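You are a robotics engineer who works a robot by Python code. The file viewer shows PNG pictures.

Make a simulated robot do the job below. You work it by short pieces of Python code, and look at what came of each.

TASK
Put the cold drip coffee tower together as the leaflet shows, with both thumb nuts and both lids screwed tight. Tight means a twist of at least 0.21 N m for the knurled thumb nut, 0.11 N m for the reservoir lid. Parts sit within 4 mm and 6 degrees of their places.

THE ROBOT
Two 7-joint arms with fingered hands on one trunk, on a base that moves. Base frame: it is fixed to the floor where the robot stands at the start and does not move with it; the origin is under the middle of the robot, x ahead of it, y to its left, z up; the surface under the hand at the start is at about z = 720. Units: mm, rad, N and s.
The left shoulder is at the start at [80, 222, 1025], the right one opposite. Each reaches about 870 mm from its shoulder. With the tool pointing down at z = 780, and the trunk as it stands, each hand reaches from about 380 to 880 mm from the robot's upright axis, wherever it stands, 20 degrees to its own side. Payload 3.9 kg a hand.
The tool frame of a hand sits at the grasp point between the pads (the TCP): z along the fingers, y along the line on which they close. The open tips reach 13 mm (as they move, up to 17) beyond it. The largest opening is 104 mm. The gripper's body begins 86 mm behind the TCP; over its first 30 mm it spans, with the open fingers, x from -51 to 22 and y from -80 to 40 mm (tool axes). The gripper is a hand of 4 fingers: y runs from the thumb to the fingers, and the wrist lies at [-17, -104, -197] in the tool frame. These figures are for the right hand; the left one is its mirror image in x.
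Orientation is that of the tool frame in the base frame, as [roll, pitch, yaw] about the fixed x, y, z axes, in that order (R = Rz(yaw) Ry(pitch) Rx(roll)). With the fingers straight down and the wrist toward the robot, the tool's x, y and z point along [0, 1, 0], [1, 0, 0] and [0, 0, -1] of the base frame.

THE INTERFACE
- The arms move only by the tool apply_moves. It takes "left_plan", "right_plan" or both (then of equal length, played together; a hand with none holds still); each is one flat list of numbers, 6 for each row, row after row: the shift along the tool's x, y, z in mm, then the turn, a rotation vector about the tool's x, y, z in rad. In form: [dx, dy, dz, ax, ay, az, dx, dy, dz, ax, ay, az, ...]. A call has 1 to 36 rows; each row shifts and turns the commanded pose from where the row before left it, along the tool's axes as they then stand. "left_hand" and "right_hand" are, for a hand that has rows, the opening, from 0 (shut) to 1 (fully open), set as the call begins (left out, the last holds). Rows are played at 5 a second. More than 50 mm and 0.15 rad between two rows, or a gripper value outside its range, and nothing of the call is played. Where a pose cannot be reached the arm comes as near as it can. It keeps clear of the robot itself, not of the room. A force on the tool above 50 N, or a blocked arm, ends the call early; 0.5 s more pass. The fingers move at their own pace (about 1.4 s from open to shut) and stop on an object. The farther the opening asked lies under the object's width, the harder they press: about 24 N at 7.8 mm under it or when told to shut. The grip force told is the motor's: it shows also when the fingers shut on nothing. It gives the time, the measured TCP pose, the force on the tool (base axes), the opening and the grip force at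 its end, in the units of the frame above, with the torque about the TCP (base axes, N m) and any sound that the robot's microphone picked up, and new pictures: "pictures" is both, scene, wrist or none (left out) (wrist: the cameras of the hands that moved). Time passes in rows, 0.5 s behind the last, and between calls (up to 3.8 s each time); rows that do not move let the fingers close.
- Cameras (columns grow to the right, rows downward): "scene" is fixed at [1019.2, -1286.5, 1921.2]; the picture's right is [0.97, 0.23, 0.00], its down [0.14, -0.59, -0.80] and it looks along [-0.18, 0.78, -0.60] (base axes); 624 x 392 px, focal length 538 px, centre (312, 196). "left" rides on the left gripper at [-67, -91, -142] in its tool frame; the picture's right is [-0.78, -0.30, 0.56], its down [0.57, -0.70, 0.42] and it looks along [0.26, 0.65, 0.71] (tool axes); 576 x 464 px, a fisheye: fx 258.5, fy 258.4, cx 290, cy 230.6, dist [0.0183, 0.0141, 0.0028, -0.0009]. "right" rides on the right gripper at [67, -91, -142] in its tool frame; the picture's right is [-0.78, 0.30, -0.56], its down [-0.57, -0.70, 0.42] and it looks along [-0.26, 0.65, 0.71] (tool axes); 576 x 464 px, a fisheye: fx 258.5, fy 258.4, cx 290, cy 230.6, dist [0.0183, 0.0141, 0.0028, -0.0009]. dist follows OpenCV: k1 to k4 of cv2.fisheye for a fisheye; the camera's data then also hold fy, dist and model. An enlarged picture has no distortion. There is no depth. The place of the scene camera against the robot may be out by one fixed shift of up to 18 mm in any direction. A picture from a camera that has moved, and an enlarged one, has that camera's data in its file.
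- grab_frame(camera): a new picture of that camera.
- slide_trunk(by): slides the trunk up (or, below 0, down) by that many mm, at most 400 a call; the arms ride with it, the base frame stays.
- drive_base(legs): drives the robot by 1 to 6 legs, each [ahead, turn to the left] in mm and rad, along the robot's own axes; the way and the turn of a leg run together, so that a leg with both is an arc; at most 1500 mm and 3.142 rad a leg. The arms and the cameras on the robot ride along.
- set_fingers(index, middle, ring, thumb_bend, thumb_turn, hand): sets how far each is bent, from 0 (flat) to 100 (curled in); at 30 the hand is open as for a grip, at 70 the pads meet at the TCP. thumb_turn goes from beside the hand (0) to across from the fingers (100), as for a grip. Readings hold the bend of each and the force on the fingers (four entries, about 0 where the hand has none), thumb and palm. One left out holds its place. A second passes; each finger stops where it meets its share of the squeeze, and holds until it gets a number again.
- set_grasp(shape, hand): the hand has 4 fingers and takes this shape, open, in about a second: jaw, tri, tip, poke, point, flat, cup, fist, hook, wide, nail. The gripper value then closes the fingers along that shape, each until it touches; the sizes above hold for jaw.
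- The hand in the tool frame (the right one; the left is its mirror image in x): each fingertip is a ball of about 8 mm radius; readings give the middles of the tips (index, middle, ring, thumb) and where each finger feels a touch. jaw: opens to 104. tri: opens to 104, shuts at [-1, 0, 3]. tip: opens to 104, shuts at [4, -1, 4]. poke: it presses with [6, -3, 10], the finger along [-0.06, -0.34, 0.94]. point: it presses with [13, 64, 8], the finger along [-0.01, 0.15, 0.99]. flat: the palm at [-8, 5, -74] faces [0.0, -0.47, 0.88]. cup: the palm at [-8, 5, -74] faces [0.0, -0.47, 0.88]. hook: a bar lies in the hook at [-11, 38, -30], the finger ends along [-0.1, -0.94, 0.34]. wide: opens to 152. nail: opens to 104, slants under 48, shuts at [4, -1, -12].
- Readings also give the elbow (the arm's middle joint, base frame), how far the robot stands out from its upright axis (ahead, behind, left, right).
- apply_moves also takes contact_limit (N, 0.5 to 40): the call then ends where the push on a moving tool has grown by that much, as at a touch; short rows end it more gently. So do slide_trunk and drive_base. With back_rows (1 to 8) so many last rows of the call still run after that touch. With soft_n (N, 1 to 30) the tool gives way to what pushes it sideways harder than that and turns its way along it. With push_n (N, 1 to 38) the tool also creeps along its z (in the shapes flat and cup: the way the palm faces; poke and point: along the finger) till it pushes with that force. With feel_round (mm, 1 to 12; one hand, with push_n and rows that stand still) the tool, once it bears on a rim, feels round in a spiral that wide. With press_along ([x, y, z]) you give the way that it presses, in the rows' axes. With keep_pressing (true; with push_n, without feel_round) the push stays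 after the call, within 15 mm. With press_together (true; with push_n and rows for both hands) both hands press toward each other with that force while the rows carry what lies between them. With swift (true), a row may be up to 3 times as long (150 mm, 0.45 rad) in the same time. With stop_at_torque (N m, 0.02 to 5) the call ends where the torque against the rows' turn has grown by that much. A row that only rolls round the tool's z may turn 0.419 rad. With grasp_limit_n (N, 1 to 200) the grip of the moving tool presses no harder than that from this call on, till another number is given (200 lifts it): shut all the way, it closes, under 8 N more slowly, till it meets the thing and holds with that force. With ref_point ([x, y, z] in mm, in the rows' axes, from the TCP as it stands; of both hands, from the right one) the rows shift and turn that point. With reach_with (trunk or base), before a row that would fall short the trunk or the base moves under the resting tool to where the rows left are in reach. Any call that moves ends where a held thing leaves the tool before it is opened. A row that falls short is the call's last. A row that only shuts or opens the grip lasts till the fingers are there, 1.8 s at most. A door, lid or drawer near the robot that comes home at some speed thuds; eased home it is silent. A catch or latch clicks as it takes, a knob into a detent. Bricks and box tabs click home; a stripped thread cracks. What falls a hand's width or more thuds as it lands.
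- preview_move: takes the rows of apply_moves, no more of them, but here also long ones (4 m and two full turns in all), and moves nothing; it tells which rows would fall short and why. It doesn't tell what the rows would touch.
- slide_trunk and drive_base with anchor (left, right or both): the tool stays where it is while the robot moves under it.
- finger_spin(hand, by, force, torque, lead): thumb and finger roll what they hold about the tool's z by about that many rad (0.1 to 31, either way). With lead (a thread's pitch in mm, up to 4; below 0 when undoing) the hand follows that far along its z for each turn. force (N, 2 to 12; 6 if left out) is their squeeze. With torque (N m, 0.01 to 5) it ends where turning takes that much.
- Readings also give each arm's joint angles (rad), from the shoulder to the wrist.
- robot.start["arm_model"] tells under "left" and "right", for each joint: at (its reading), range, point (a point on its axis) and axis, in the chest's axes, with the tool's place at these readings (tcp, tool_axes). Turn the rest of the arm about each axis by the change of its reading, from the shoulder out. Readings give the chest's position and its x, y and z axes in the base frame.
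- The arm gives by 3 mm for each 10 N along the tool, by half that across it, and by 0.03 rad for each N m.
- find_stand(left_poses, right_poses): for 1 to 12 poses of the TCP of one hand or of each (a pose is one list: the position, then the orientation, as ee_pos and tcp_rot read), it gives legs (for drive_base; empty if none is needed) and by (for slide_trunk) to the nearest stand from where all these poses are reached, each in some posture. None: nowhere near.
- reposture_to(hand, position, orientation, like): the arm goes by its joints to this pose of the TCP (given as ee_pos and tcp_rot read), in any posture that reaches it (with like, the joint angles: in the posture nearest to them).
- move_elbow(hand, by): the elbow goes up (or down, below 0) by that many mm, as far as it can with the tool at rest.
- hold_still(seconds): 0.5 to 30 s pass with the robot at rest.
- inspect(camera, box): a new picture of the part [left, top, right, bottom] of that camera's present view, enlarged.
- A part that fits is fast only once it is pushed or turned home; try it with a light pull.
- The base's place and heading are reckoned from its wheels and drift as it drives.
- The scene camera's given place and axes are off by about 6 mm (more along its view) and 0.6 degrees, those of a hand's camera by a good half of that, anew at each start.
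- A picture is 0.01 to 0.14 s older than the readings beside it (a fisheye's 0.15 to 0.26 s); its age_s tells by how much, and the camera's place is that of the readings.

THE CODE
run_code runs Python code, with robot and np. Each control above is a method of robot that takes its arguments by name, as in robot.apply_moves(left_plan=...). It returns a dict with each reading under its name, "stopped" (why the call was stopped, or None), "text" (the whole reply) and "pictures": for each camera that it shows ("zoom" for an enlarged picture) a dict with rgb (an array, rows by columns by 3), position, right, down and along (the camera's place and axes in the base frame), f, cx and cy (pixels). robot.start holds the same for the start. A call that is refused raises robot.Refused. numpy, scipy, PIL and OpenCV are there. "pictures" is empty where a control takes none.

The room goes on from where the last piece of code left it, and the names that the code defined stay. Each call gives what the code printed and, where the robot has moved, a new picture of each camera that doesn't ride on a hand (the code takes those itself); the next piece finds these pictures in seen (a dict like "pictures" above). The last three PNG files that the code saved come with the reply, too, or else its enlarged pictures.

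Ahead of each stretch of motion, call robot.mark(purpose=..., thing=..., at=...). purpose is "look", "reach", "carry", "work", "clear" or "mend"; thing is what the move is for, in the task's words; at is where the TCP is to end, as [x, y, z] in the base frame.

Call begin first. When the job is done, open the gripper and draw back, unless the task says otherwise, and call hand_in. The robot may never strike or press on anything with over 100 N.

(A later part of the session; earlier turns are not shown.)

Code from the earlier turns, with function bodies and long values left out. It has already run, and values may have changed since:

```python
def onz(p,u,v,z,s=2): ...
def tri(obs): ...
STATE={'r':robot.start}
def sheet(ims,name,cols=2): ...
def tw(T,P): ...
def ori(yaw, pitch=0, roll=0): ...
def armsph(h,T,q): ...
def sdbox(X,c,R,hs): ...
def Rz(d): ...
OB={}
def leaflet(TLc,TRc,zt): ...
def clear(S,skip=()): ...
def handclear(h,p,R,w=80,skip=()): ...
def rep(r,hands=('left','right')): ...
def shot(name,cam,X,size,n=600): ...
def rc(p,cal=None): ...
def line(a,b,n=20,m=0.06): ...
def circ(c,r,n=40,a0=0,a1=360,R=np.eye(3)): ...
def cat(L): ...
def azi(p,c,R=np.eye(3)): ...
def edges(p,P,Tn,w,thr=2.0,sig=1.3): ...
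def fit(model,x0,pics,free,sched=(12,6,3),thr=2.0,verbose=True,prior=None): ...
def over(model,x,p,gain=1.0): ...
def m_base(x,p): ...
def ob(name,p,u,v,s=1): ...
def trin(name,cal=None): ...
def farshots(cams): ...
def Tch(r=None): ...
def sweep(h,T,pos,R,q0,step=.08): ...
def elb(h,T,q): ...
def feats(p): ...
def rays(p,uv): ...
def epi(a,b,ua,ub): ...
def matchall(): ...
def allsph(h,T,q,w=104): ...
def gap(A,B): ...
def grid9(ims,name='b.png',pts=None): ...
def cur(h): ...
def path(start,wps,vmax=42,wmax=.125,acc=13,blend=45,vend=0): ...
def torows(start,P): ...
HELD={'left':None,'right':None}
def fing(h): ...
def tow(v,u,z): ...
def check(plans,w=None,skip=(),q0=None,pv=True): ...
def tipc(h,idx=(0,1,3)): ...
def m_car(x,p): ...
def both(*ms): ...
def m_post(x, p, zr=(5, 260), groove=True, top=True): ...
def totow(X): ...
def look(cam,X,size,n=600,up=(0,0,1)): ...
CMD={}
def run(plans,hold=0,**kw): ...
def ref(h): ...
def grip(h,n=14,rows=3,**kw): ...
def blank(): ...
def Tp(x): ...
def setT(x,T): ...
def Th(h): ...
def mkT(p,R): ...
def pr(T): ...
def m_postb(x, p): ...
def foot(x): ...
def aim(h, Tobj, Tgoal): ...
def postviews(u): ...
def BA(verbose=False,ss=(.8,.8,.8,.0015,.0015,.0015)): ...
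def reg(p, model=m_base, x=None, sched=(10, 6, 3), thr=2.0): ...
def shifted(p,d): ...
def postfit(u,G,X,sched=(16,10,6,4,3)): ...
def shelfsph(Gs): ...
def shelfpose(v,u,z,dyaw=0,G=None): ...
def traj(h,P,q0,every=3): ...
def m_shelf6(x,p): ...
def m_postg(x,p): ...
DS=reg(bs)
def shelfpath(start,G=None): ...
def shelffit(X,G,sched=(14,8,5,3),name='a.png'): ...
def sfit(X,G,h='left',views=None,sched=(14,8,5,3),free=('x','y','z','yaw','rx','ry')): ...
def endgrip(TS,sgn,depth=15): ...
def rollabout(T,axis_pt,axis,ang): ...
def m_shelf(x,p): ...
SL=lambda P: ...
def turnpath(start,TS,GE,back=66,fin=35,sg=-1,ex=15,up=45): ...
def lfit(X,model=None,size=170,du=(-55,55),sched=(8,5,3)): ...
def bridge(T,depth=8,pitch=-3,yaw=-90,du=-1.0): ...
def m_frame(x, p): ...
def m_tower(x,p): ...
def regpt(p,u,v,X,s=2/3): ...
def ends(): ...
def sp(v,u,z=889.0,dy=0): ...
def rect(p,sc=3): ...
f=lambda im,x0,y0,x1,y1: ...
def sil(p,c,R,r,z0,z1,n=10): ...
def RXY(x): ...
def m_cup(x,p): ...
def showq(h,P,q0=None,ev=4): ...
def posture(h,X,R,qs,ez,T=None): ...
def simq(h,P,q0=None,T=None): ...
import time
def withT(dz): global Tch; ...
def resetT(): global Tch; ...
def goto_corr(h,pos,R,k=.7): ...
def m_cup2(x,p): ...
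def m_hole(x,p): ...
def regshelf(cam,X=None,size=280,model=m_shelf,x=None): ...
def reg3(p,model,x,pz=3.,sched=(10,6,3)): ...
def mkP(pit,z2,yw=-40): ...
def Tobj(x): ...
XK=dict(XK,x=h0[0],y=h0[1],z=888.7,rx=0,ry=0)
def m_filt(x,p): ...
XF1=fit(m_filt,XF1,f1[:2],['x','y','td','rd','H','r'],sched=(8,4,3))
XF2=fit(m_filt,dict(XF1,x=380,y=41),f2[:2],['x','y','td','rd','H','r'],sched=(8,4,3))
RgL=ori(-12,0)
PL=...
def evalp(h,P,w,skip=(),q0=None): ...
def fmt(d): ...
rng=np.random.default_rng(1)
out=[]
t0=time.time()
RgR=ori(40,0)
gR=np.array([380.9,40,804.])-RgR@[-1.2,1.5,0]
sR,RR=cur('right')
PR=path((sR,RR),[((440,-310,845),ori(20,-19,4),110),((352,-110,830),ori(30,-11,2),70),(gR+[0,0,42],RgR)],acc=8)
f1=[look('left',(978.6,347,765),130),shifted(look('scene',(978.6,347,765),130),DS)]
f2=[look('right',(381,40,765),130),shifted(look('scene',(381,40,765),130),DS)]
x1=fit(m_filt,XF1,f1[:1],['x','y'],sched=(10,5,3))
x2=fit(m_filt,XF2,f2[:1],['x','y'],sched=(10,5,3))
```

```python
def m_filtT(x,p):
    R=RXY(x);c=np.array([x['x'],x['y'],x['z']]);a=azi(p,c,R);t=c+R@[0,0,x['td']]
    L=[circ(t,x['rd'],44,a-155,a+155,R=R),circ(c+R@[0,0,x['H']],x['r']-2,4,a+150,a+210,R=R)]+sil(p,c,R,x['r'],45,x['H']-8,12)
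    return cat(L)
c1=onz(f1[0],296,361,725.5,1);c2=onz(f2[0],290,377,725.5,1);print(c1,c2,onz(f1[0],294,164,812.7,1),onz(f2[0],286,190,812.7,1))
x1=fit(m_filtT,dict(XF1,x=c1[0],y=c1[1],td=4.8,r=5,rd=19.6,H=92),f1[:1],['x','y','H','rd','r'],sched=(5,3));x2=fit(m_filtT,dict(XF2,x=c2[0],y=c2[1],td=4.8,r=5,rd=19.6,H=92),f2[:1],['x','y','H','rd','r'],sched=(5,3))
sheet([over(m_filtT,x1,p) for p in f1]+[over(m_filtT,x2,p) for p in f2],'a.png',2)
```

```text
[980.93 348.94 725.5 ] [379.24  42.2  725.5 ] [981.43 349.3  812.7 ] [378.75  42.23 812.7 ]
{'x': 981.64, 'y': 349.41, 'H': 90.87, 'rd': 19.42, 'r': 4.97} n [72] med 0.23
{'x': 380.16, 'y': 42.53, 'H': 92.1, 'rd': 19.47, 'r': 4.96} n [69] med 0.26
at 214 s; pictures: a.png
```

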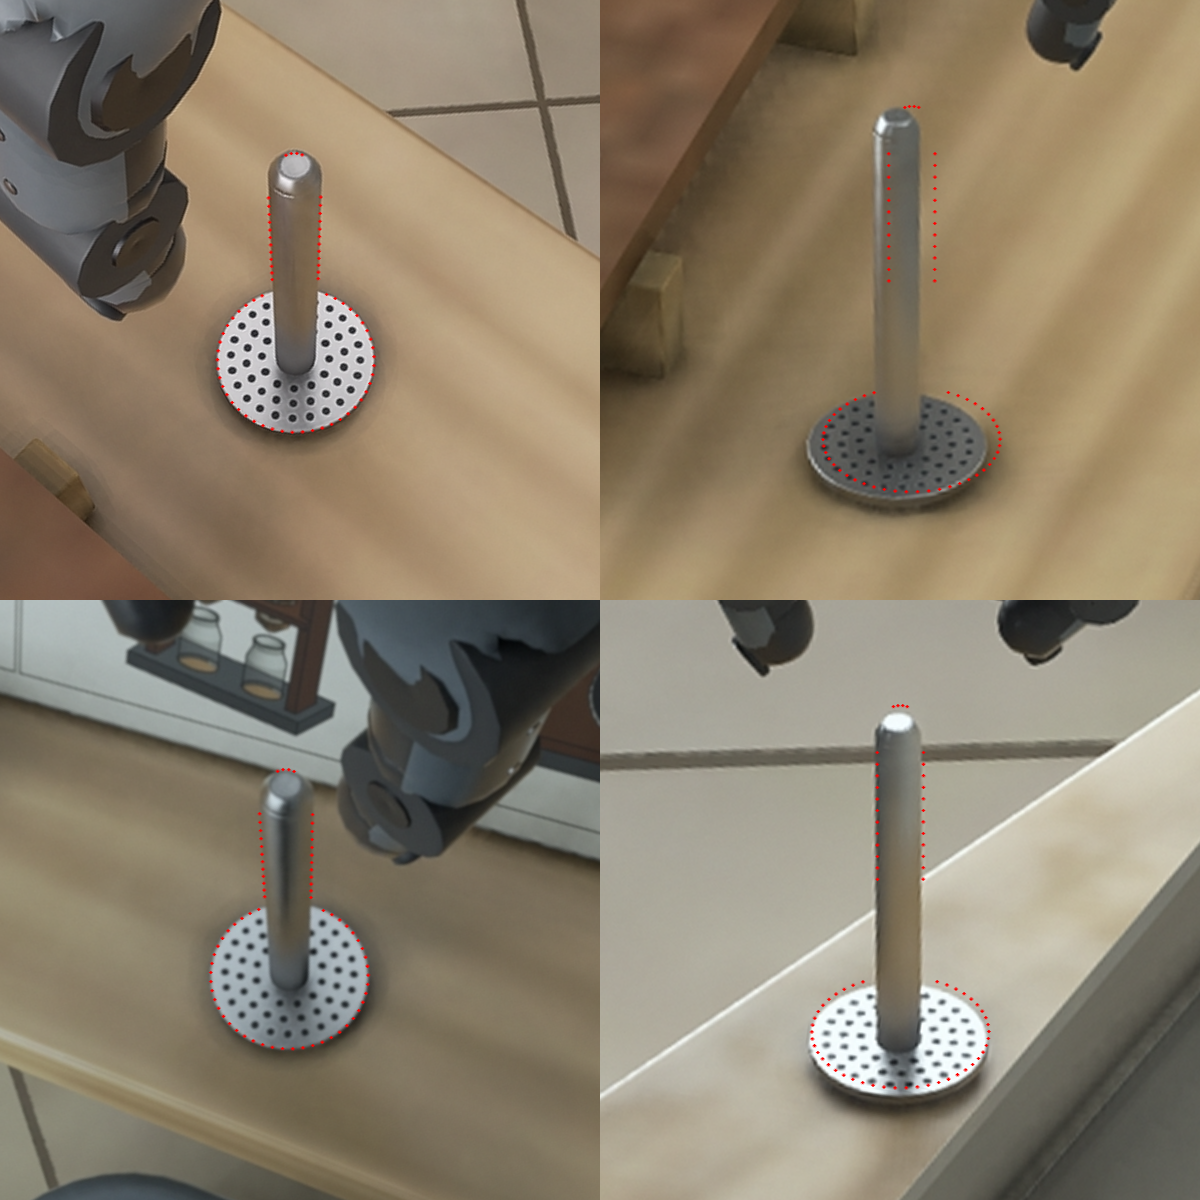

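```python
gL=np.array([980.9,348.9,803.])-RgL@[1.2,1.5,0];gR=np.array([380.0,42.2,803.])-RgR@[-1.2,1.5,0]
pl_,Rl_=goto_corr('left',gL,RgL);pr2,Rr_=goto_corr('right',gR,RgR)
PL=path(ref('left'),[(pl_+[0,0,22],Rl_,15),(pl_,Rl_)],vmax=16,acc=8);PR=path(ref('right'),[(pr2+[0,0,22],Rr_,15),(pr2,Rr_)],vmax=16,acc=8)
robot.mark(purpose='reach',thing='filters',at=list(gL))
r=run({'left':PL,'right':PR},hold=1,left_hand=0.3,right_hand=0.3);print(gL,gR);fing('left');fing('right')
f1=look('left',(981,349,770),130);f2=look('right',(380,42,770),130)
y1=fit(m_filtT,x1,[f1],['x','y'],sched=(8,5,3));y2=fit(m_filtT,x2,[f2],['x','y'],sched=(8,5,3))
print(tw(np.linalg.inv(Th('left')),[y1['x'],y1['y'],800]),tw(np.linalg.inv(Th('right')),[y2['x'],y2['y'],800]))
sheet([over(m_filtT,y1,f1),over(m_filtT,y2,f2),look('scene',(979,347,790),110),look('scene',(381,40,790),110)],'a.png',2)
```

```text
t 215.8 stopped None
  left [977.6, 349.0, 801.6] yaw/pitch/roll -12.0 -0.1 -0.1 F [0.1, -0.5, -0.3] M [0.0, -0.02, 0.0] w 30.7 gf 0.1 
    q [0.84, 0.902, -1.288, 0.803, 1.412, -0.384, 0.244] elbow [571.5, 395.4, 1168.3]
  right [378.6, 43.2, 803.8] yaw/pitch/roll 39.8 -0.1 0.1 F [-0.2, 1.5, 0.5] M [-0.02, 0.03, 0.0] w 29.8 gf 0.1 
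    q [0.541, 0.846, -1.93, 2.225, -0.398, -0.932, 1.216] elbow [265.3, -367.0, 1098.7]
   miss [-1.78  1.57 -0.42] [-0.06  0.17 -0.03]
   miss [2.56 1.78 0.38] [-0.02  0.18 -0.29]
[979.18 348.04 803.  ] [378.08  42.16 803.  ]
left tips [[-8.5, 23.9, 3.7], [11.0, 23.3, 4.0], [30.0, -6.9, -54.2], [0.3, -25.2, 2.7]] ff [0.0, 0.0, 0.0, 0.0, 0.1, 0.0] bend [58.0, 58.0, 95.0, 58.0, 100.0] tri
right tips [[8.8, 22.3, 4.5], [-11.2, 23.4, 4.8], [-30.0, -7.4, -53.8], [0.2, -24.2, 2.7]] ff [0.0, 0.0, 0.0, 0.0, 0.1, 0.0] bend [58.0, 58.0, 95.0, 59.0, 100.0] tri
{'x': 982.27, 'y': 348.17} n [60] med 0.71
{'x': 379.29, 'y': 42.2} n [68] med 0.42
[[0.16 4.74 1.59]] [[-1.22 -0.11  3.8 ]]
at 216 s; pictures: scene, a.png
```

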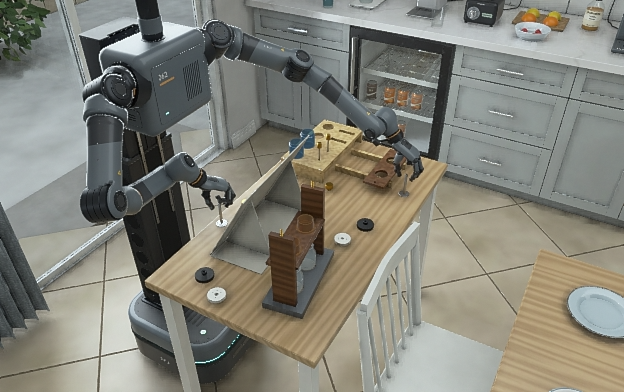

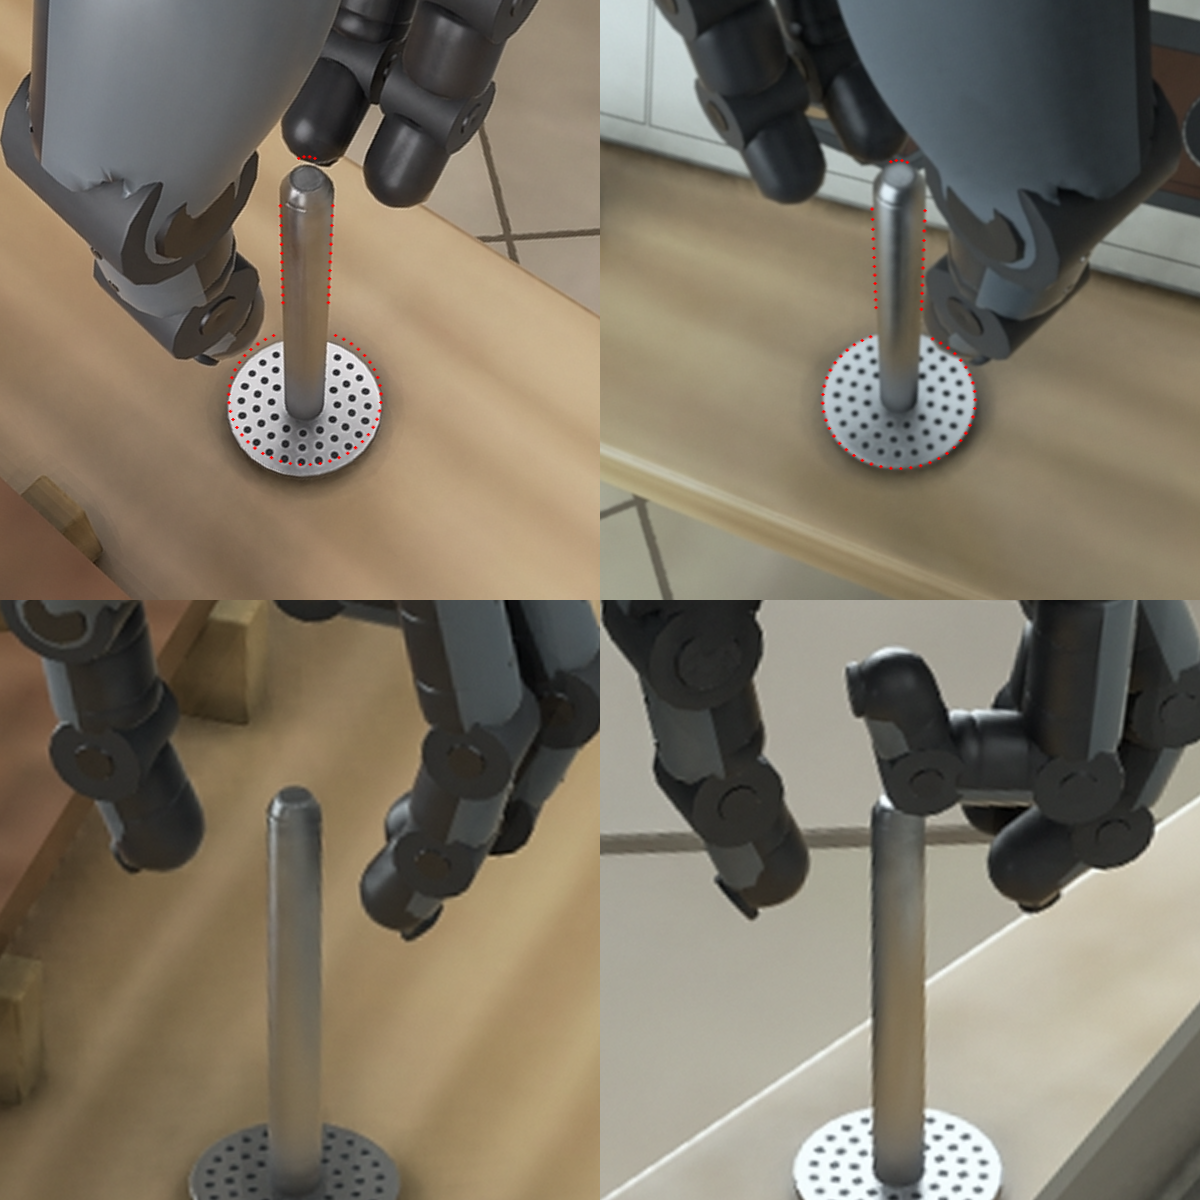

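```python
robot.mark(purpose='reach',thing='filters',at=list(gL))
r=run({'left':[ref('left')]*4,'right':[ref('right')]*4},left_hand=0.0,right_hand=0.0,grasp_limit_n=9);fing('left');fing('right')
f1=[look('left',(981,349,770),130),shifted(look('scene',(979,347,770),130),DS)];f2=[look('right',(380,42,770),130),shifted(look('scene',(381,40,770),130),DS)]
sheet([over(m_filtT,dict(x1,x=980.3,y=349),f1[0]),over(m_filtT,y2,f2[0]),over(m_filtT,XF1,f1[1]),over(m_filtT,XF2,f2[1])],'a.png',2)
```

```text
t 218.5 stopped None
  left [977.8, 349.3, 803.4] yaw/pitch/roll -12.0 -0.1 -0.1 F [-0.5, 1.1, 0.7] M [-0.02, -0.02, 0.0] w 0.7 gf 8.9 
    q [0.84, 0.904, -1.288, 0.805, 1.41, -0.382, 0.246] elbow [571.5, 395.4, 1168.3]
  right [378.3, 43.0, 803.8] yaw/pitch/roll 39.8 -0.1 0.1 F [-0.7, -0.5, -0.5] M [0.02, 0.04, 0.01] w 2.1 gf 6.2 
    q [0.541, 0.846, -1.93, 2.225, -0.398, -0.932, 1.216] elbow [265.3, -367.0, 1098.7]
   miss [-1.58  1.87  1.38] [-0.06  0.17 -0.03]
   miss [2.26 1.58 0.38] [-0.02  0.18 -0.29]
   {'left_mean force': [-0.19, 0.09, 0.26], 'left_touch': [[-5.2, 6.7, 3.4], None, None, [0.4, -1.3, 3.2]], 'right_mean force': [-0.03, -0.1, 0.07], 'right_touch': [[2.7, 4.2, 2.8], [-6.2, 2.8, 4.4], None, [-1.1, -4.1, 2.7]]}
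left tips [[-7.8, 10.5, 4.1], [11.2, 3.1, 2.1], [29.9, -5.0, -64.4], [0.8, -7.3, 2.0]] ff [6.2, 0.1, 0.0, 0.1, 6.9, 0.1] bend [67.0, 72.0, 100.0, 71.0, 100.0] tri
right tips [[7.0, 8.1, 3.3], [-11.0, 4.6, 3.8], [-29.7, -6.2, -62.8], [1.7, -9.9, 1.7]] ff [2.7, 3.5, 0.0, 0.0, 5.7, 0.0] bend [70.0, 71.0, 100.0, 68.0, 100.0] tri
at 219 s; pictures: scene, a.png
```

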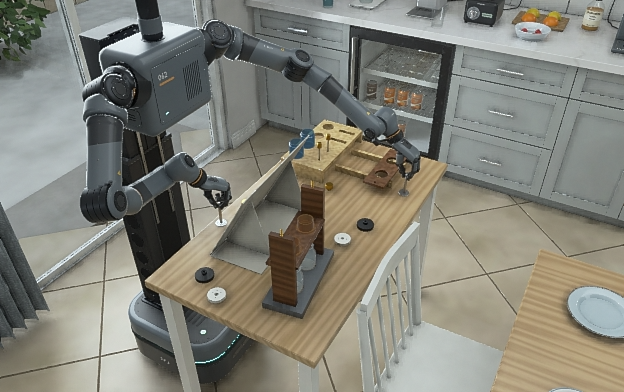

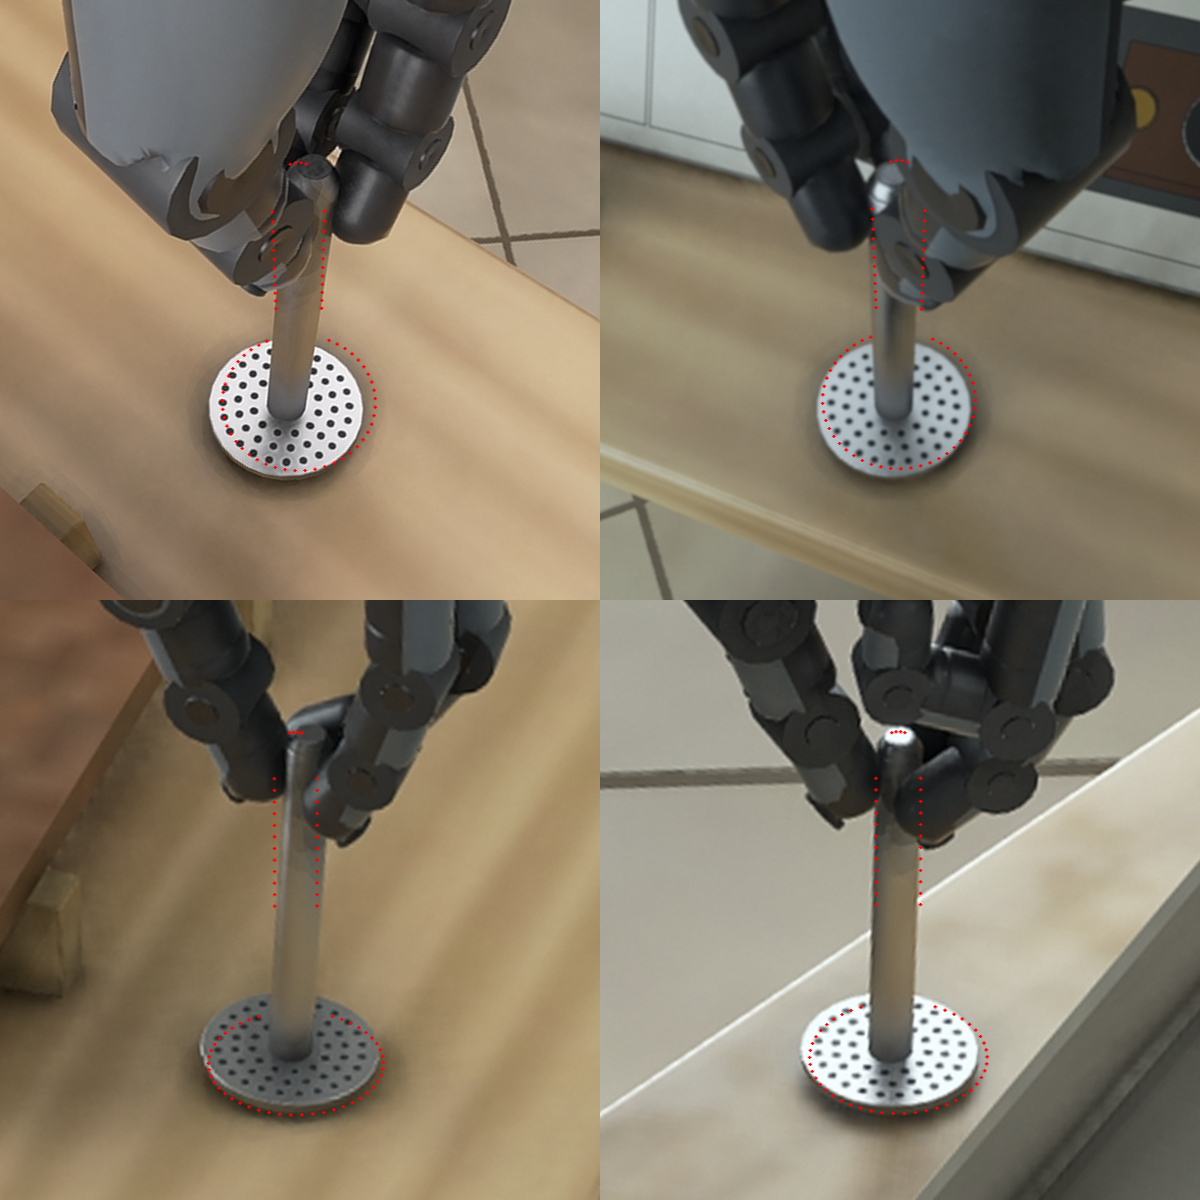

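```python
OB.pop('filt1');OB.pop('filt2')
HF=[[0,1,z,6] for z in(15,35,55)]+[[dx,dy,78,6] for dx,dy in((15,0),(-15,0),(0,15),(0,-15),(11,11),(-11,11),(11,-11),(-11,-11))]
HELD['left']=HF;HELD['right']=HF
sL,RL=ref('left');sR,RR=ref('right');RpL=ori(-15,0);tpL=tow(0,52,1014)
PL=path((sL,RL),[(sL+[0,0,70],None,50),((900,120,990),ori(-15,0),120),(tow(80,52,1018),RpL,50),(tpL,RpL)],acc=8,vmax=36)
for m1,m2,e in(((355,-110,835),(440,-290,850),(545,-330,950)),((355,-110,835),(470,-270,850),(560,-300,960))):
    PR=path((sR,RR),[(sR+[0,0,28],None,20),(m1,ori(30,0),70),(m2,ori(25,0),90),(e,ori(25,0))],acc=8,vmax=36);print(fmt(evalp('right',PR,6)))
q=check({'left':PL,'right':PR},w={'left':6,'right':6});showq('right',PR,None,3);showq('left',PL,None,6)
```

```text
J4 2.4 J6 0.04 dq 0.23 lim 0.11 cl 50 em 0.0009 q [ 0.6   1.73 -1.17  1.92 -1.01  0.39  2.31] el [ 164. -435. 1318.]
J4 2.4 J6 0.01 dq 0.32 lim 0.03 cl 44 em 0.216 q [ 1.81  1.63 -2.54  2.02 -0.55  0.14  1.99] el [ 218. -425. 1380.]
rows 24 {('left', 'hand'): (19, 'postL', 26, 'row 23'), ('left', 'arm'): (137, 'sheet', 10, 'row 1'), ('left', 'held'): (10, 'cupL', 3, 'row 23'), ('right', 'hand'): (44, 'sheet', 38, 'row 9'), ('right', 'arm'): (173, 'gus0', 15, 'row 1'), ('right', 'held'): (14, 'lid2', 4, 'row 9'), ('right', 'ik'): (0, 'row 18')} between arms 153
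   left end q [ 1.18  0.63 -1.33  1.9   0.62 -1.47  1.58] elbow [ 614.  285. 1212.] limit margin 0.54
   right end q [ 1.81  1.63 -2.54  2.02 -0.55  0.14  1.99] elbow [ 218. -425. 1380.] limit margin 0.03
   every row is in reach
     3 [373.  22. 832.] [ 0.56  0.96 -1.94  2.35 -0.41 -0.95  1.21] [ 254. -386. 1121.]
     6 [363. -77. 835.] [ 0.5   1.35 -1.91  2.4  -0.62 -0.69  1.39] [ 189. -430. 1204.]
     9 [ 402. -175.  841.] [ 0.54  1.61 -1.78  2.32 -0.66 -0.37  1.59] [ 163. -437. 1273.]
     12 [ 468. -255.  862.] [ 0.72  1.68 -1.74  2.17 -0.48 -0.13  1.6 ] [ 169. -437. 1302.]
     15 [ 528. -289.  921.] [ 1.56  1.68 -2.42  2.16 -0.08 -0.04  1.4 ] [ 203. -431. 1357.]
     18 [ 557. -299.  957.] [ 1.8   1.63 -2.54  2.02 -0.53  0.13  1.96] [ 218. -426. 1379.]
     19 [ 560. -300.  960.] [ 1.81  1.63 -2.54  2.02 -0.55  0.14  1.99] [ 218. -425. 1380.]
     6 [957. 283. 905.] [ 0.89  1.19 -1.29  1.37  1.01 -0.57  0.78] [ 556.  450. 1229.]
     12 [891. 103. 985.] [ 1.02  1.1  -1.25  1.73  0.78 -0.96  1.14] [ 580.  418. 1239.]
     18 [ 809.  -86. 1014.] [ 1.2   0.67 -1.3   1.68  0.7  -1.28  1.39] [ 616.  295. 1223.]
     24 [ 716. -109. 1014.] [ 1.18  0.63 -1.33  1.9   0.62 -1.47  1.58] [ 614.  285. 1212.]
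at 219 s; pictures: scene
```

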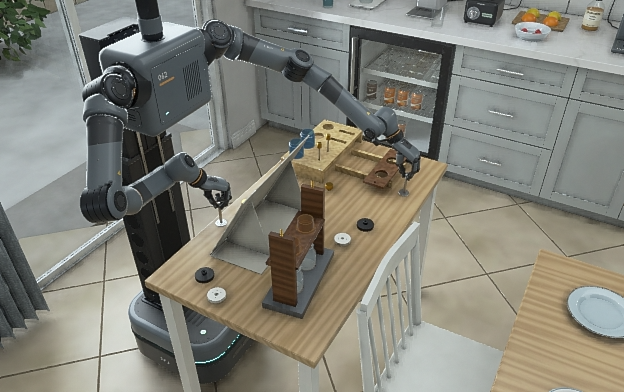

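```python
T=Tch();qR=np.array(STATE['r']['right_joint angles'])
for X,yw in(((545,-330,950),25),(tow(0,-52,940),5)):
    S=sweep('right',T,X,ori(yw,0),np.array([.5,.9,-.9,1.9,-1,-.8,1.]));print(X)
    for q in S[::max(1,len(S)//8)]: print('   ',q,elb('right',T,q).round())
PR=path((sR,RR),[(sR+[0,0,28],None,20),((355,-110,835),ori(30,0),70),((440,-290,850),ori(25,0),90),((545,-330,950),ori(25,0))],acc=8,vmax=36)
S=sweep('right',T,sR,RR,qR)
for q in S[::5]: print(q,elb('right',T,q).round(),'->',fmt(evalp('right',PR,6,q0=q)))
```

```text
(545, -330, 950)
    [ 1.84  1.72 -2.51  2.24  1.22 -0.16  0.21] [ 195. -425. 1379.]
    [ 1.39  1.78 -1.99  2.27  1.3  -0.26  0.1 ] [ 177. -430. 1357.]
    [ 0.91  1.79 -1.46  2.27  1.34 -0.33  0.06] [ 166. -432. 1340.]
    [ 0.43  1.76 -0.93  2.26  1.37 -0.4   0.02] [ 154. -433. 1320.]
    [-0.01  1.6  -0.42  2.23  1.35 -0.57 -0.05] [ 131. -432. 1273.]
    [-0.18  1.18 -0.1   2.21  1.21 -0.95 -0.19] [ 105. -400. 1162.]
    [-0.14  0.68  0.06  2.2   1.   -1.35 -0.38] [ 125. -320. 1053.]
    [-0.02  0.22  0.22  2.17  0.72 -1.69 -0.63] [ 190. -219.  996.]
    [ 0.18 -0.18  0.45  2.13  0.37 -1.9  -0.95] [ 275. -130.  999.]
[ 701.6  -211.91  940.  ]
    [ 1.87  0.96 -2.52  1.87  0.1  -0.29  2.18] [ 395. -349. 1396.]
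    [ 1.7   1.08 -2.28  1.93  0.4  -0.41  1.74] [ 373. -379. 1362.]
    [ 1.41  1.17 -1.92  1.97  0.57 -0.57  1.38] [ 346. -404. 1312.]
    [ 1.06  1.17 -1.5   1.98  0.65 -0.73  1.11] [ 319. -415. 1252.]
    [ 0.72  1.05 -1.08  1.97  0.65 -0.92  0.85] [ 294. -406. 1180.]
    [ 0.45  0.8  -0.71  1.94  0.56 -1.12  0.57] [ 274. -362. 1097.]
    [ 0.29  0.43 -0.43  1.9   0.38 -1.31  0.26] [ 269. -279. 1029.]
    [ 0.24  0.03 -0.19  1.85  0.14 -1.42 -0.08] [ 284. -173. 1003.]
    [ 0.29 -0.36  0.08  1.8  -0.12 -1.45 -0.41] [ 314.  -75. 1023.]
[ 1.3   0.44 -2.51  2.21 -0.38 -1.08  2.06] [ 455. -276. 1203.] -> J4 2.36 J6 0.01 dq 1.13 lim 0.03 cl 50 em 0.4141 q [ 1.31  1.75 -2.    1.96 -0.75  0.27  2.09] el [ 183. -432. 1349.]
[ 1.1   0.62 -2.37  2.21 -0.41 -1.03  1.8 ] [ 406. -324. 1168.] -> J4 2.36 J6 0.01 dq 1.13 lim 0.03 cl 50 em 0.4141 q [ 1.31  1.75 -2.    1.96 -0.75  0.27  2.09] el [ 183. -432. 1349.]
[ 0.87  0.75 -2.21  2.22 -0.42 -0.98  1.55] [ 348. -354. 1136.] -> J4 2.37 J6 0.02 dq 0.72 lim 0.14 cl 50 em 0.0023 q [ 0.42  1.71 -0.96  1.9  -1.08  0.44  2.36] el [ 158. -435. 1306.]
[ 0.63  0.83 -2.02  2.22 -0.42 -0.94  1.31] [ 288. -366. 1108.] -> J4 2.39 J6 0.02 dq 0.33 lim 0.12 cl 50 em 0.0007 q [ 0.48  1.72 -1.04  1.91 -1.05  0.42  2.34] el [ 160. -435. 1311.]
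[ 0.39  0.87 -1.81  2.23 -0.4  -0.91  1.08] [ 228. -364. 1086.] -> J4 2.41 J6 0.01 dq 0.19 lim 0.1 cl 50 em 0.001 q [ 0.89  1.75 -1.51  1.94 -0.92  0.34  2.23] el [ 172. -434. 1332.]
[ 0.14  0.86 -1.61  2.24 -0.37 -0.88  0.84] [ 169. -348. 1069.] -> J4 2.42 J6 0.01 dq 0.55 lim 0.03 cl 50 em 0.068 q [ 1.76  1.7  -2.54  2.   -0.37  0.17  1.74] el [ 199. -427. 1373.]
[-0.09  0.8  -1.42  2.24 -0.32 -0.86  0.59] [ 114. -320. 1056.] -> J4 2.44 J6 0.13 dq 0.33 lim 0.08 cl 50 em 0.0007 q [ 0.93  1.79 -1.49  2.27  1.34 -0.33  0.06] el [ 166. -432. 1341.]
[-0.32  0.71 -1.24  2.24 -0.28 -0.85  0.33] [  62. -279. 1050.] -> J4 2.46 J6 0.22 dq 0.23 lim 0.05 cl 50 em 0.001 q [ 0.42  1.75 -0.92  2.26  1.37 -0.41  0.02] el [ 153. -433. 1320.]
[-0.52  0.57 -1.1   2.24 -0.23 -0.85  0.05] [  19. -225. 1052.] -> J4 2.48 J6 0.39 dq 0.15 lim 0.03 cl 50 em 0.0007 q [ 0.01  1.61 -0.44  2.23  1.36 -0.56 -0.05] el [ 132. -432. 1277.]
[-0.7   0.4  -0.99  2.24 -0.18 -0.86 -0.24] [ -11. -162. 1061.] -> J4 2.48 J6 0.71 dq 0.13 lim 0.03 cl 50 em 0.0383 q [-0.17  1.21 -0.12  2.21  1.22 -0.92 -0.18] el [ 106. -404. 1171.]
[-0.87  0.21 -0.9   2.24 -0.13 -0.89 -0.53] [ -26.  -93. 1080.] -> J4 2.48 J6 0.9 dq 0.12 lim 0.03 cl 50 em 0.0556 q [-0.15  0.76  0.04  2.2   1.03 -1.3  -0.35] el [ 119. -334. 1067.]
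[-1.03  0.   -0.85  2.24 -0.09 -0.92 -0.82] [ -23.  -23. 1107.] -> J4 2.48 J6 0.93 dq 0.12 lim 0.03 cl 50 em 0.0481 q [-0.07  0.37  0.16  2.19  0.82 -1.59 -0.54] el [ 164. -254. 1008.]
at 219 s; pictures: none, as the robot has not moved
```

```python
def heldclear(h,P,skip=()):
    K=np.array(HELD[h],float);return min(clear(np.c_[K[:,:3]@R.T+p,K[:,3]],skip)[0] for p,R in P)
rng=np.random.default_rng(2);out=[];t0=time.time();n=0
while time.time()-t0<50:
    n+=1
    m1=(rng.uniform(345,385),-110,rng.uniform(830,880));y1=rng.uniform(-20,80);pt=rng.uniform(-12,8);rl=rng.uniform(-8,8)
    m2=(rng.uniform(430,520),rng.uniform(-290,-215),rng.uniform(845,920));y2=y1+rng.uniform(-30,30);e=(rng.uniform(540,590),rng.uniform(-300,-250),rng.uniform(900,980));ye=rng.uniform(0,45)
    PR=path((sR,RR),[(sR+[0,0,28],None,20),(m1,ori(y1,pt*.7,rl*.7),70),(m2,ori(y2,pt,rl),90),(e,ori(ye,0))],acc=8,vmax=36)
    Q,em=simq('right',PR)
    if em<2e-3 and Q[-1][5]<0: out.append((min(np.abs(Q[:,5]).min(),.3)-max(0,Q[:,3].max()-2.45)*3-max(0,np.abs(np.diff(Q,axis=0)).max()-.3)-max(0,Q[-1][1]-1.3)*.3,np.round(m1),round(y1),round(pt),round(rl),np.round(m2),round(y2),np.round(e),round(ye),PR))
out.sort(key=lambda o:-o[0]);print(n,len(out))
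for o in out[:10]: print(round(o[0],2),o[1:9],'\n      ',fmt(evalp('right',o[9],6)),heldclear('right',o[9]))
```

```text
666 180
0.24 (array([ 350., -110.,  837.]), 4, 0, 0, array([ 520., -218.,  852.]), 14, array([ 585., -259.,  912.]), 3) 
       J4 2.42 J6 0.52 dq 0.12 lim 0.09 cl 13 em 0.0007 q [ 0.99  1.51 -1.72  2.23  0.26 -0.57  1.38] el [ 230. -439. 1292.] 10
0.24 (array([ 371., -110.,  846.]), 37, 4, -3, array([ 506., -247.,  903.]), 14, array([ 588., -263.,  909.]), 12) 
       J4 2.4 J6 0.4 dq 0.16 lim 0.11 cl 22 em 0.0009 q [ 1.11  1.52 -1.84  2.17  0.3  -0.4   1.24] el [ 236. -438. 1304.] 9
0.22 (array([ 378., -110.,  844.]), 15, 1, 3, array([ 506., -260.,  857.]), -8, array([ 585., -277.,  918.]), 4) 
       J4 2.41 J6 0.52 dq 0.13 lim 0.1 cl 22 em 0.0007 q [ 0.98  1.55 -1.69  2.22  0.31 -0.52  1.32] el [ 220. -439. 1299.] 4
0.22 (array([ 380., -110.,  853.]), 35, 2, 3, array([ 492., -235.,  889.]), 13, array([ 574., -267.,  913.]), 9) 
       J4 2.42 J6 0.35 dq 0.15 lim 0.09 cl 27 em 0.0007 q [ 1.06  1.56 -1.81  2.22  0.25 -0.45  1.31] el [ 222. -439. 1306.] 7
0.21 (array([ 381., -110.,  835.]), 39, -8, -5, array([ 514., -240.,  902.]), 26, array([ 579., -267.,  928.]), 22) 
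       J4 2.45 J6 0.29 dq 0.14 lim 0.06 cl 12 em 0.0007 q [ 1.22  1.58 -1.91  2.22  0.58 -0.29  0.86] el [ 226. -437. 1325.] 9
0.21 (array([ 377., -110.,  837.]), 23, -7, 6, array([ 433., -253.,  865.]), -4, array([ 588., -259.,  977.]), 38) 
       J4 2.43 J6 0.33 dq 0.29 lim 0.08 cl 18 em 0.0008 q [ 1.49  1.61 -1.91  2.26  1.52 -0.37 -0.08] el [ 231. -430. 1358.] 21
0.21 (array([ 385., -110.,  844.]), -18, 2, 5, array([ 476., -251.,  848.]), -19, array([ 556., -279.,  905.]), 13) 
       J4 2.42 J6 0.36 dq 0.15 lim 0.09 cl 31 em 0.0009 q [ 0.91  1.62 -1.69  2.22  0.29 -0.36  1.15] el [ 200. -439. 1303.] 3
0.2 (array([ 357., -110.,  833.]), 15, -2, 6, array([ 446., -224.,  855.]), 4, array([ 562., -252.,  930.]), 15) 
       J4 2.41 J6 0.42 dq 0.15 lim 0.11 cl 39 em 0.0007 q [ 1.08  1.62 -1.81  2.3   0.35 -0.42  1.14] el [ 210. -438. 1317.] 16
0.2 (array([ 349., -110.,  840.]), -13, 5, 7, array([ 431., -231.,  900.]), 11, array([ 554., -264.,  919.]), 3) 
       J4 2.45 J6 0.31 dq 0.28 lim 0.07 cl 60 em 0.0007 q [ 0.93  1.62 -1.71  2.31  0.19 -0.54  1.4 ] el [ 200. -439. 1305.] 32
0.2 (array([ 348., -110.,  843.]), 8, 5, 3, array([ 435., -229.,  893.]), -5, array([ 544., -274.,  906.]), 0) 
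       J4 2.45 J6 0.55 dq 0.16 lim 0.06 cl 60 em 0.0006 q [ 0.83  1.62 -1.65  2.29  0.12 -0.55  1.47] el [ 192. -439. 1299.] 33
at 219 s; pictures: none, as the robot has not moved
```

```python
PR=path((sR,RR),[(sR+[0,0,30],None,20),((350,-110,843),ori(8,0),70),((440,-240,885),ori(-3,0),90),((560,-275,950),ori(3,0))],acc=8,vmax=36)
print(fmt(evalp('right',PR,6)))
q=check({'left':PL,'right':PR},w={'left':6,'right':6})
P2=path(PR[-1],[(tow(-75,-65,1016),ori(3,0),50),(tow(0,-52,1014),ori(3,0),5),(tow(0,-52,940),None)],acc=8,vmax=36);print(fmt(evalp('right',P2,6,('cupR',),q['right'])),heldclear('right',P2,('cupR','shelf')))
```

```text
J4 2.48 J6 0.55 dq 0.15 lim 0.04 cl 54 em 0.0009 q [ 0.94  1.69 -1.62  2.36  0.37 -0.55  1.27] el [ 188. -437. 1321.]
rows 24 {('left', 'hand'): (19, 'postL', 26, 'row 23'), ('left', 'arm'): (137, 'sheet', 10, 'row 1'), ('left', 'held'): (10, 'cupL', 3, 'row 23'), ('right', 'hand'): (54, 'postR', 30, 'row 19'), ('right', 'arm'): (173, 'gus0', 15, 'row 1'), ('right', 'held'): (33, 'lid2', 4, 'row 9')} between arms 125
   left end q [ 1.18  0.63 -1.33  1.9   0.62 -1.47  1.58] elbow [ 614.  285. 1212.] limit margin 0.54
   right end q [ 0.94  1.69 -1.62  2.36  0.37 -0.55  1.27] elbow [ 188. -437. 1321.] limit margin 0.04
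   every row is in reach
J4 2.38 J6 0.57 dq 0.11 lim 0.13 cl 13 em 0.0007 q [ 1.13  1.17 -1.58  1.99  0.62 -0.73  1.2 ] el [ 325. -414. 1263.] 27
at 219 s; pictures: scene
```

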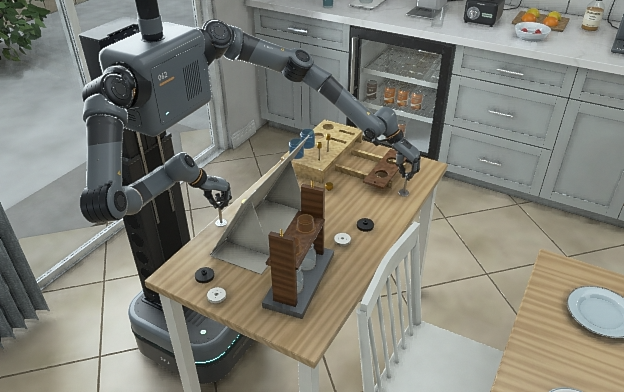

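```python
PR=path((sR,RR),[(sR+[0,0,28],None,20),((352,-110,838),ori(10,0),70),((445,-245,868),ori(0,0),90),((560,-280,935),ori(4,0))],acc=8,vmax=36)
print(fmt(evalp('right',PR,6)),heldclear('right',PR))
robot.mark(purpose='carry',thing='filters',at=list(tpL))
r=run({'left':PL,'right':PR},hold=1);fing('left');fing('right')
dl=regshelf('left');dr=regshelf('right');print(dl,dr)
c=tw(Th('left'),[0,2,82])[0]
pics=[shifted(look(cn,c+[0,0,15],150),d) for cn,d in(('left',dl),('right',dr),('scene',DS))]
XG=dict(x1,x=c[0],y=c[1],z=c[2],H=92,rd=19.5,r=5)
XKL=dict(XK)
sheet([over(both((m_filtT,XG),(m_cup,XKL)),XG,p) for p in pics],'a.png',3)
```

```text
J4 2.43 J6 0.51 dq 0.16 lim 0.08 cl 50 em 0.001 q [ 0.96  1.66 -1.67  2.31  0.31 -0.51  1.29] el [ 193. -438. 1316.] 26
t 223.8 stopped None
  left [715.8, -110.2, 1014.2] yaw/pitch/roll -14.7 -0.1 0.3 F [0.4, 0.1, 0.2] M [0.03, 0.03, 0.04] w 0.3 gf 9.1 
    q [1.189, 0.627, -1.332, 1.892, 0.634, -1.477, 1.585] elbow [615.3, 282.3, 1210.2]
  right [560.1, -279.8, 936.0] yaw/pitch/roll 4.0 -0.0 -0.2 F [0.8, -0.2, 0.8] M [0.0, 0.0, 0.0] w 1.5 gf 5.8 
    q [0.965, 1.667, -1.677, 2.318, 0.321, -0.511, 1.285] elbow [191.1, -436.6, 1316.3]
   miss [ 0.13 -1.34  0.2 ] [0.37 0.06 0.34]
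   miss [0.1 0.2 1. ] [-0.23  0.02 -0.03]
   {'left_touch': [[-3.7, 6.9, 3.7], [5.0, 1.5, 2.4], None, [-2.0, -0.5, 2.4]], 'right_touch': [[2.9, 4.4, 2.6], [-6.6, 2.2, 3.6], None, [-0.3, -4.3, 3.0]]}
left tips [[-7.7, 10.8, 5.2], [11.2, 3.1, 2.1], [29.9, -5.0, -64.4], [-0.8, -8.1, 3.1]] ff [7.0, 0.5, 0.0, 0.0, 6.7, 0.0] bend [66.0, 72.0, 100.0, 70.0, 100.0] tri
right tips [[7.0, 8.1, 3.3], [-11.0, 4.6, 3.8], [-30.1, -5.1, -63.3], [-0.7, -9.6, 2.9]] ff [3.1, 3.9, 0.0, 0.1, 5.3, 0.0] bend [70.0, 71.0, 100.0, 68.0, 100.0] tri
[ 0.22 -1.04  0.  ] [-0.05 -0.58  0.  ]
at 224 s; pictures: scene, a.png
```

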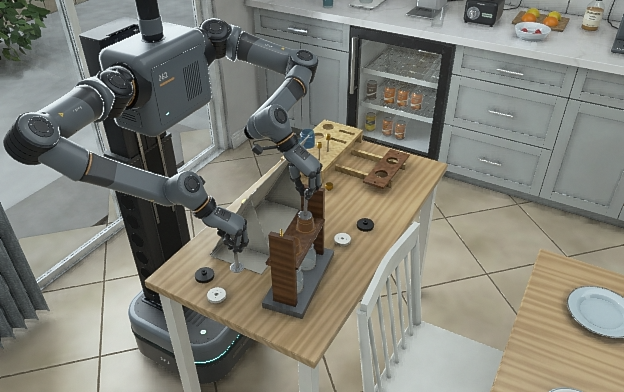

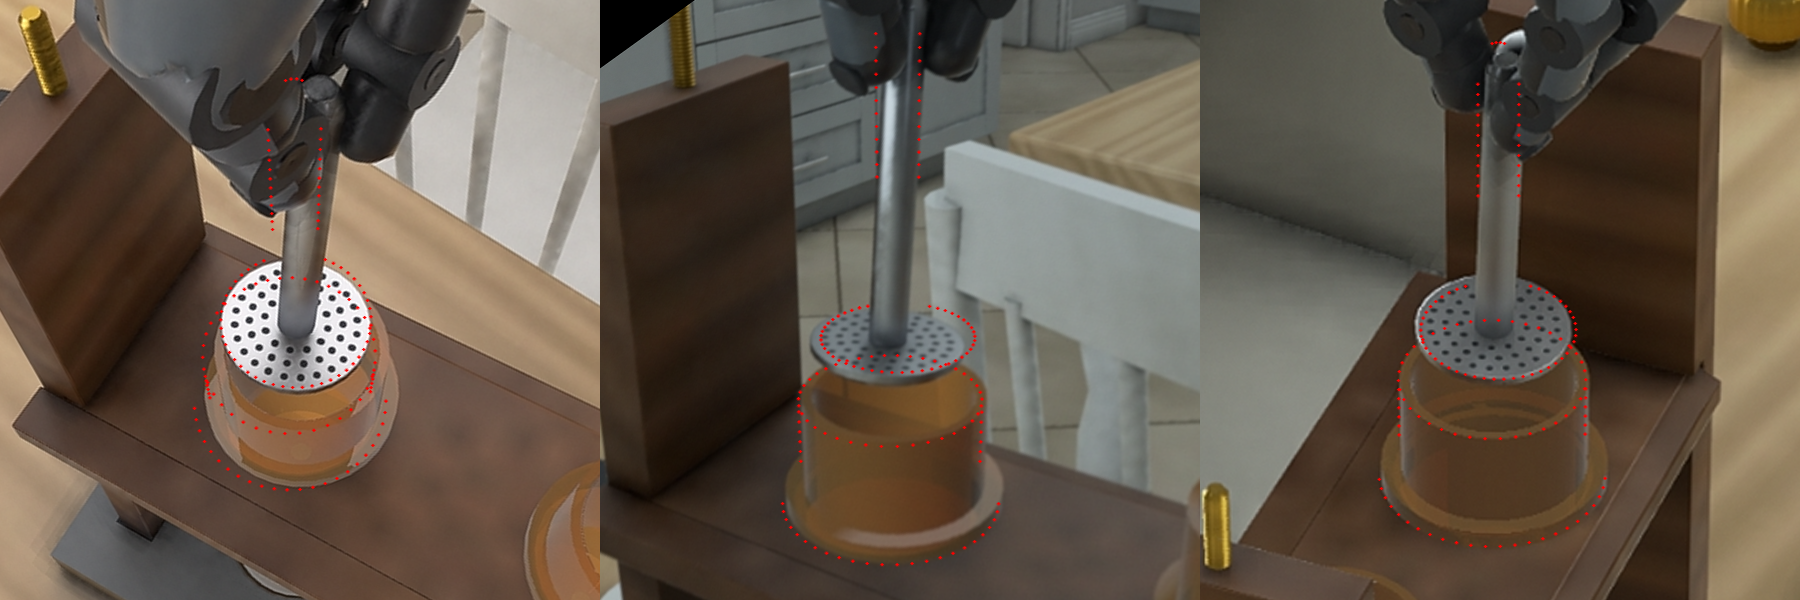

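```python
def m_cupv(x,p):
    R=RXY(x);c=np.array([x['x'],x['y'],x['z']]);a=azi(p,c,R)
    return cat([circ(c+R@[0,0,x['H']],x['r'],24,a-100,a+100,R=R),circ(c,x['rf'],24,a-85,a+85,R=R)]+sil(p,c,R,x['r'],12,x['H']-2,6))
XKL=fit(m_cupv,dict(XK,H=31,r=23.6,rf=29),[pics[2]],['x','y'],sched=(6,3),thr=1);print(totow([XKL['x'],XKL['y'],0]))
def regon(pics,model,x,sched=(10,6,3),thr=1):
    out=[]
    for p in pics: d=reg(p,model,x,sched,thr);print('   reg',p['cam'],d);out.append(shifted(p,d))
    return out
pk=regon(pics[:2],m_cupv,XKL)+[pics[2]]
d0,e=tri([(pk[0],296,323,1),(pk[1],288,343,1),(pk[2],294,327,1)]);t0_,e2=tri([(pk[0],321,88,1),(pk[2],306,60,1)]);print(totow(d0),e,totow(t0_),e2)
ax=(t0_-d0)/np.linalg.norm(t0_-d0);b=d0-ax*4.8
XG=fit(m_filtT,dict(XG,x=b[0],y=b[1],z=b[2],rx=-np.degrees(ax[1]),ry=np.degrees(ax[0])),pk,['x','y','z','rx','ry'],sched=(5,3));print(totow([XG['x'],XG['y'],XG['z']]))
sheet([over(both((m_filtT,XG),(m_cupv,XKL)),XG,p) for p in pk],'a.png',3)
```

```text
{'x': 716.35, 'y': -109.45} n [58] med 1.16
[ 0.75 51.51  0.  ]
   reg left [-1.77  0.02  0.  ]
   reg right [-0.27 -0.29  0.  ]
[ -0.    51.53 935.75] [1.3, 0.7, 1.1] [   4.94   47.9  1023.12] [0.8, 0.8]
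{'x': 714.81, 'y': -110.28, 'z': 931.36, 'rx': 1.43, 'ry': 3.58} n [67, 41, 62] med 0.75
[ -0.67  50.48 931.36]
at 224 s; pictures: a.png
```

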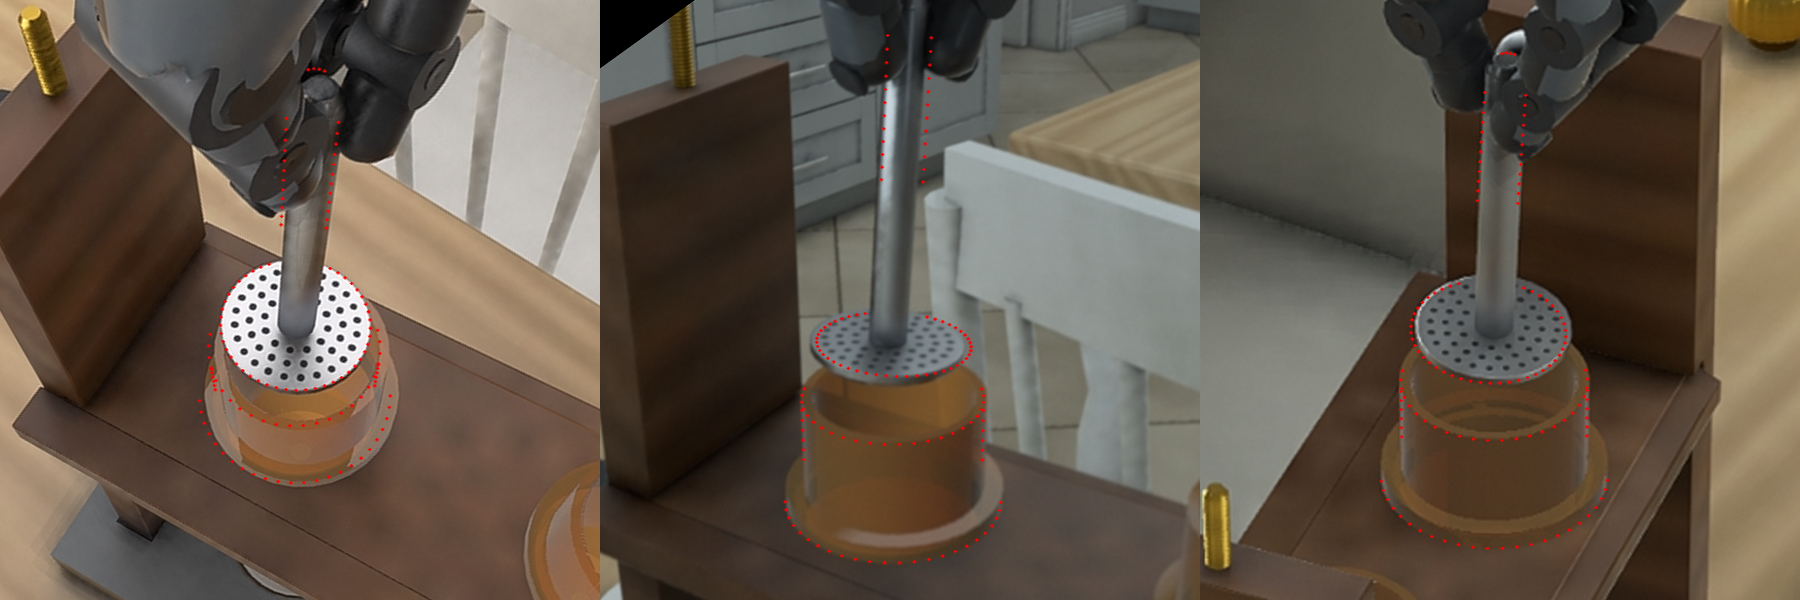

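```python
def m_flange(x,p):
    R=RXY(x);c=np.array([x['x'],x['y'],x['z']]);a=azi(p,c,R);return cat([circ(c,x['rf'],30,a-70,a+70,R=R),circ(c+R@[0,0,3.5],x['rf'],8,a+80,a+110,R=R),circ(c+R@[0,0,3.5],x['rf'],8,a-110,a-80,R=R)])
def regclick(p,u,v,X):
    Y=onz(p,u,v,X[2],1);d=np.array(X)-Y;d[2]=0;return shifted(p,d)
cc=np.array([XKL['x'],XKL['y'],890.])
pk=regon([regclick(pics[0],301.5,398,cc),pics[1],pics[2]],m_flange,XKL,(4,2))
for sel in(pk,pk[1:],pk[:2],pk[::2]):
    XG2=fit(m_filtT,dict(XG,x=XG['x']+.5,y=XG['y']+.8),sel,['x','y','z','rx','ry'],sched=(5,3,2));print('    ',totow([XG2['x'],XG2['y'],XG2['z']]))
XG=fit(m_filtT,XG2,pk,['x','y','z','rx','ry'],sched=(3,2))
sheet([over(both((m_filtT,XG),(m_flange,XKL)),XG,p) for p in pk],'a.png',3)
```

```text
reg left [-0.81 -0.1   0.  ]
   reg right [-0.22 -0.08  0.  ]
   reg scene [-0.08  0.15  0.  ]
{'x': 716.0, 'y': -107.43, 'z': 930.84, 'rx': 2.51, 'ry': 2.24} n [61, 63, 67] med 0.56
     [  0.13  53.46 930.84]
{'x': 715.92, 'y': -107.49, 'z': 930.87, 'rx': 2.57, 'ry': 2.32} n [63, 67] med 0.44
     [  0.06  53.4  930.87]
{'x': 716.79, 'y': -106.98, 'z': 929.93, 'rx': 2.29, 'ry': 3.24} n [66, 60] med 0.25
     [  0.85  54.02 929.93]
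{'x': 715.64, 'y': -107.66, 'z': 931.44, 'rx': 3.17, 'ry': 2.8} n [54, 68] med 0.57
     [ -0.19  53.18 931.44]
{'x': 715.78, 'y': -107.55, 'z': 931.1, 'rx': 3.21, 'ry': 2.58} n [55, 49, 65] med 0.68
at 224 s; pictures: a.png
```

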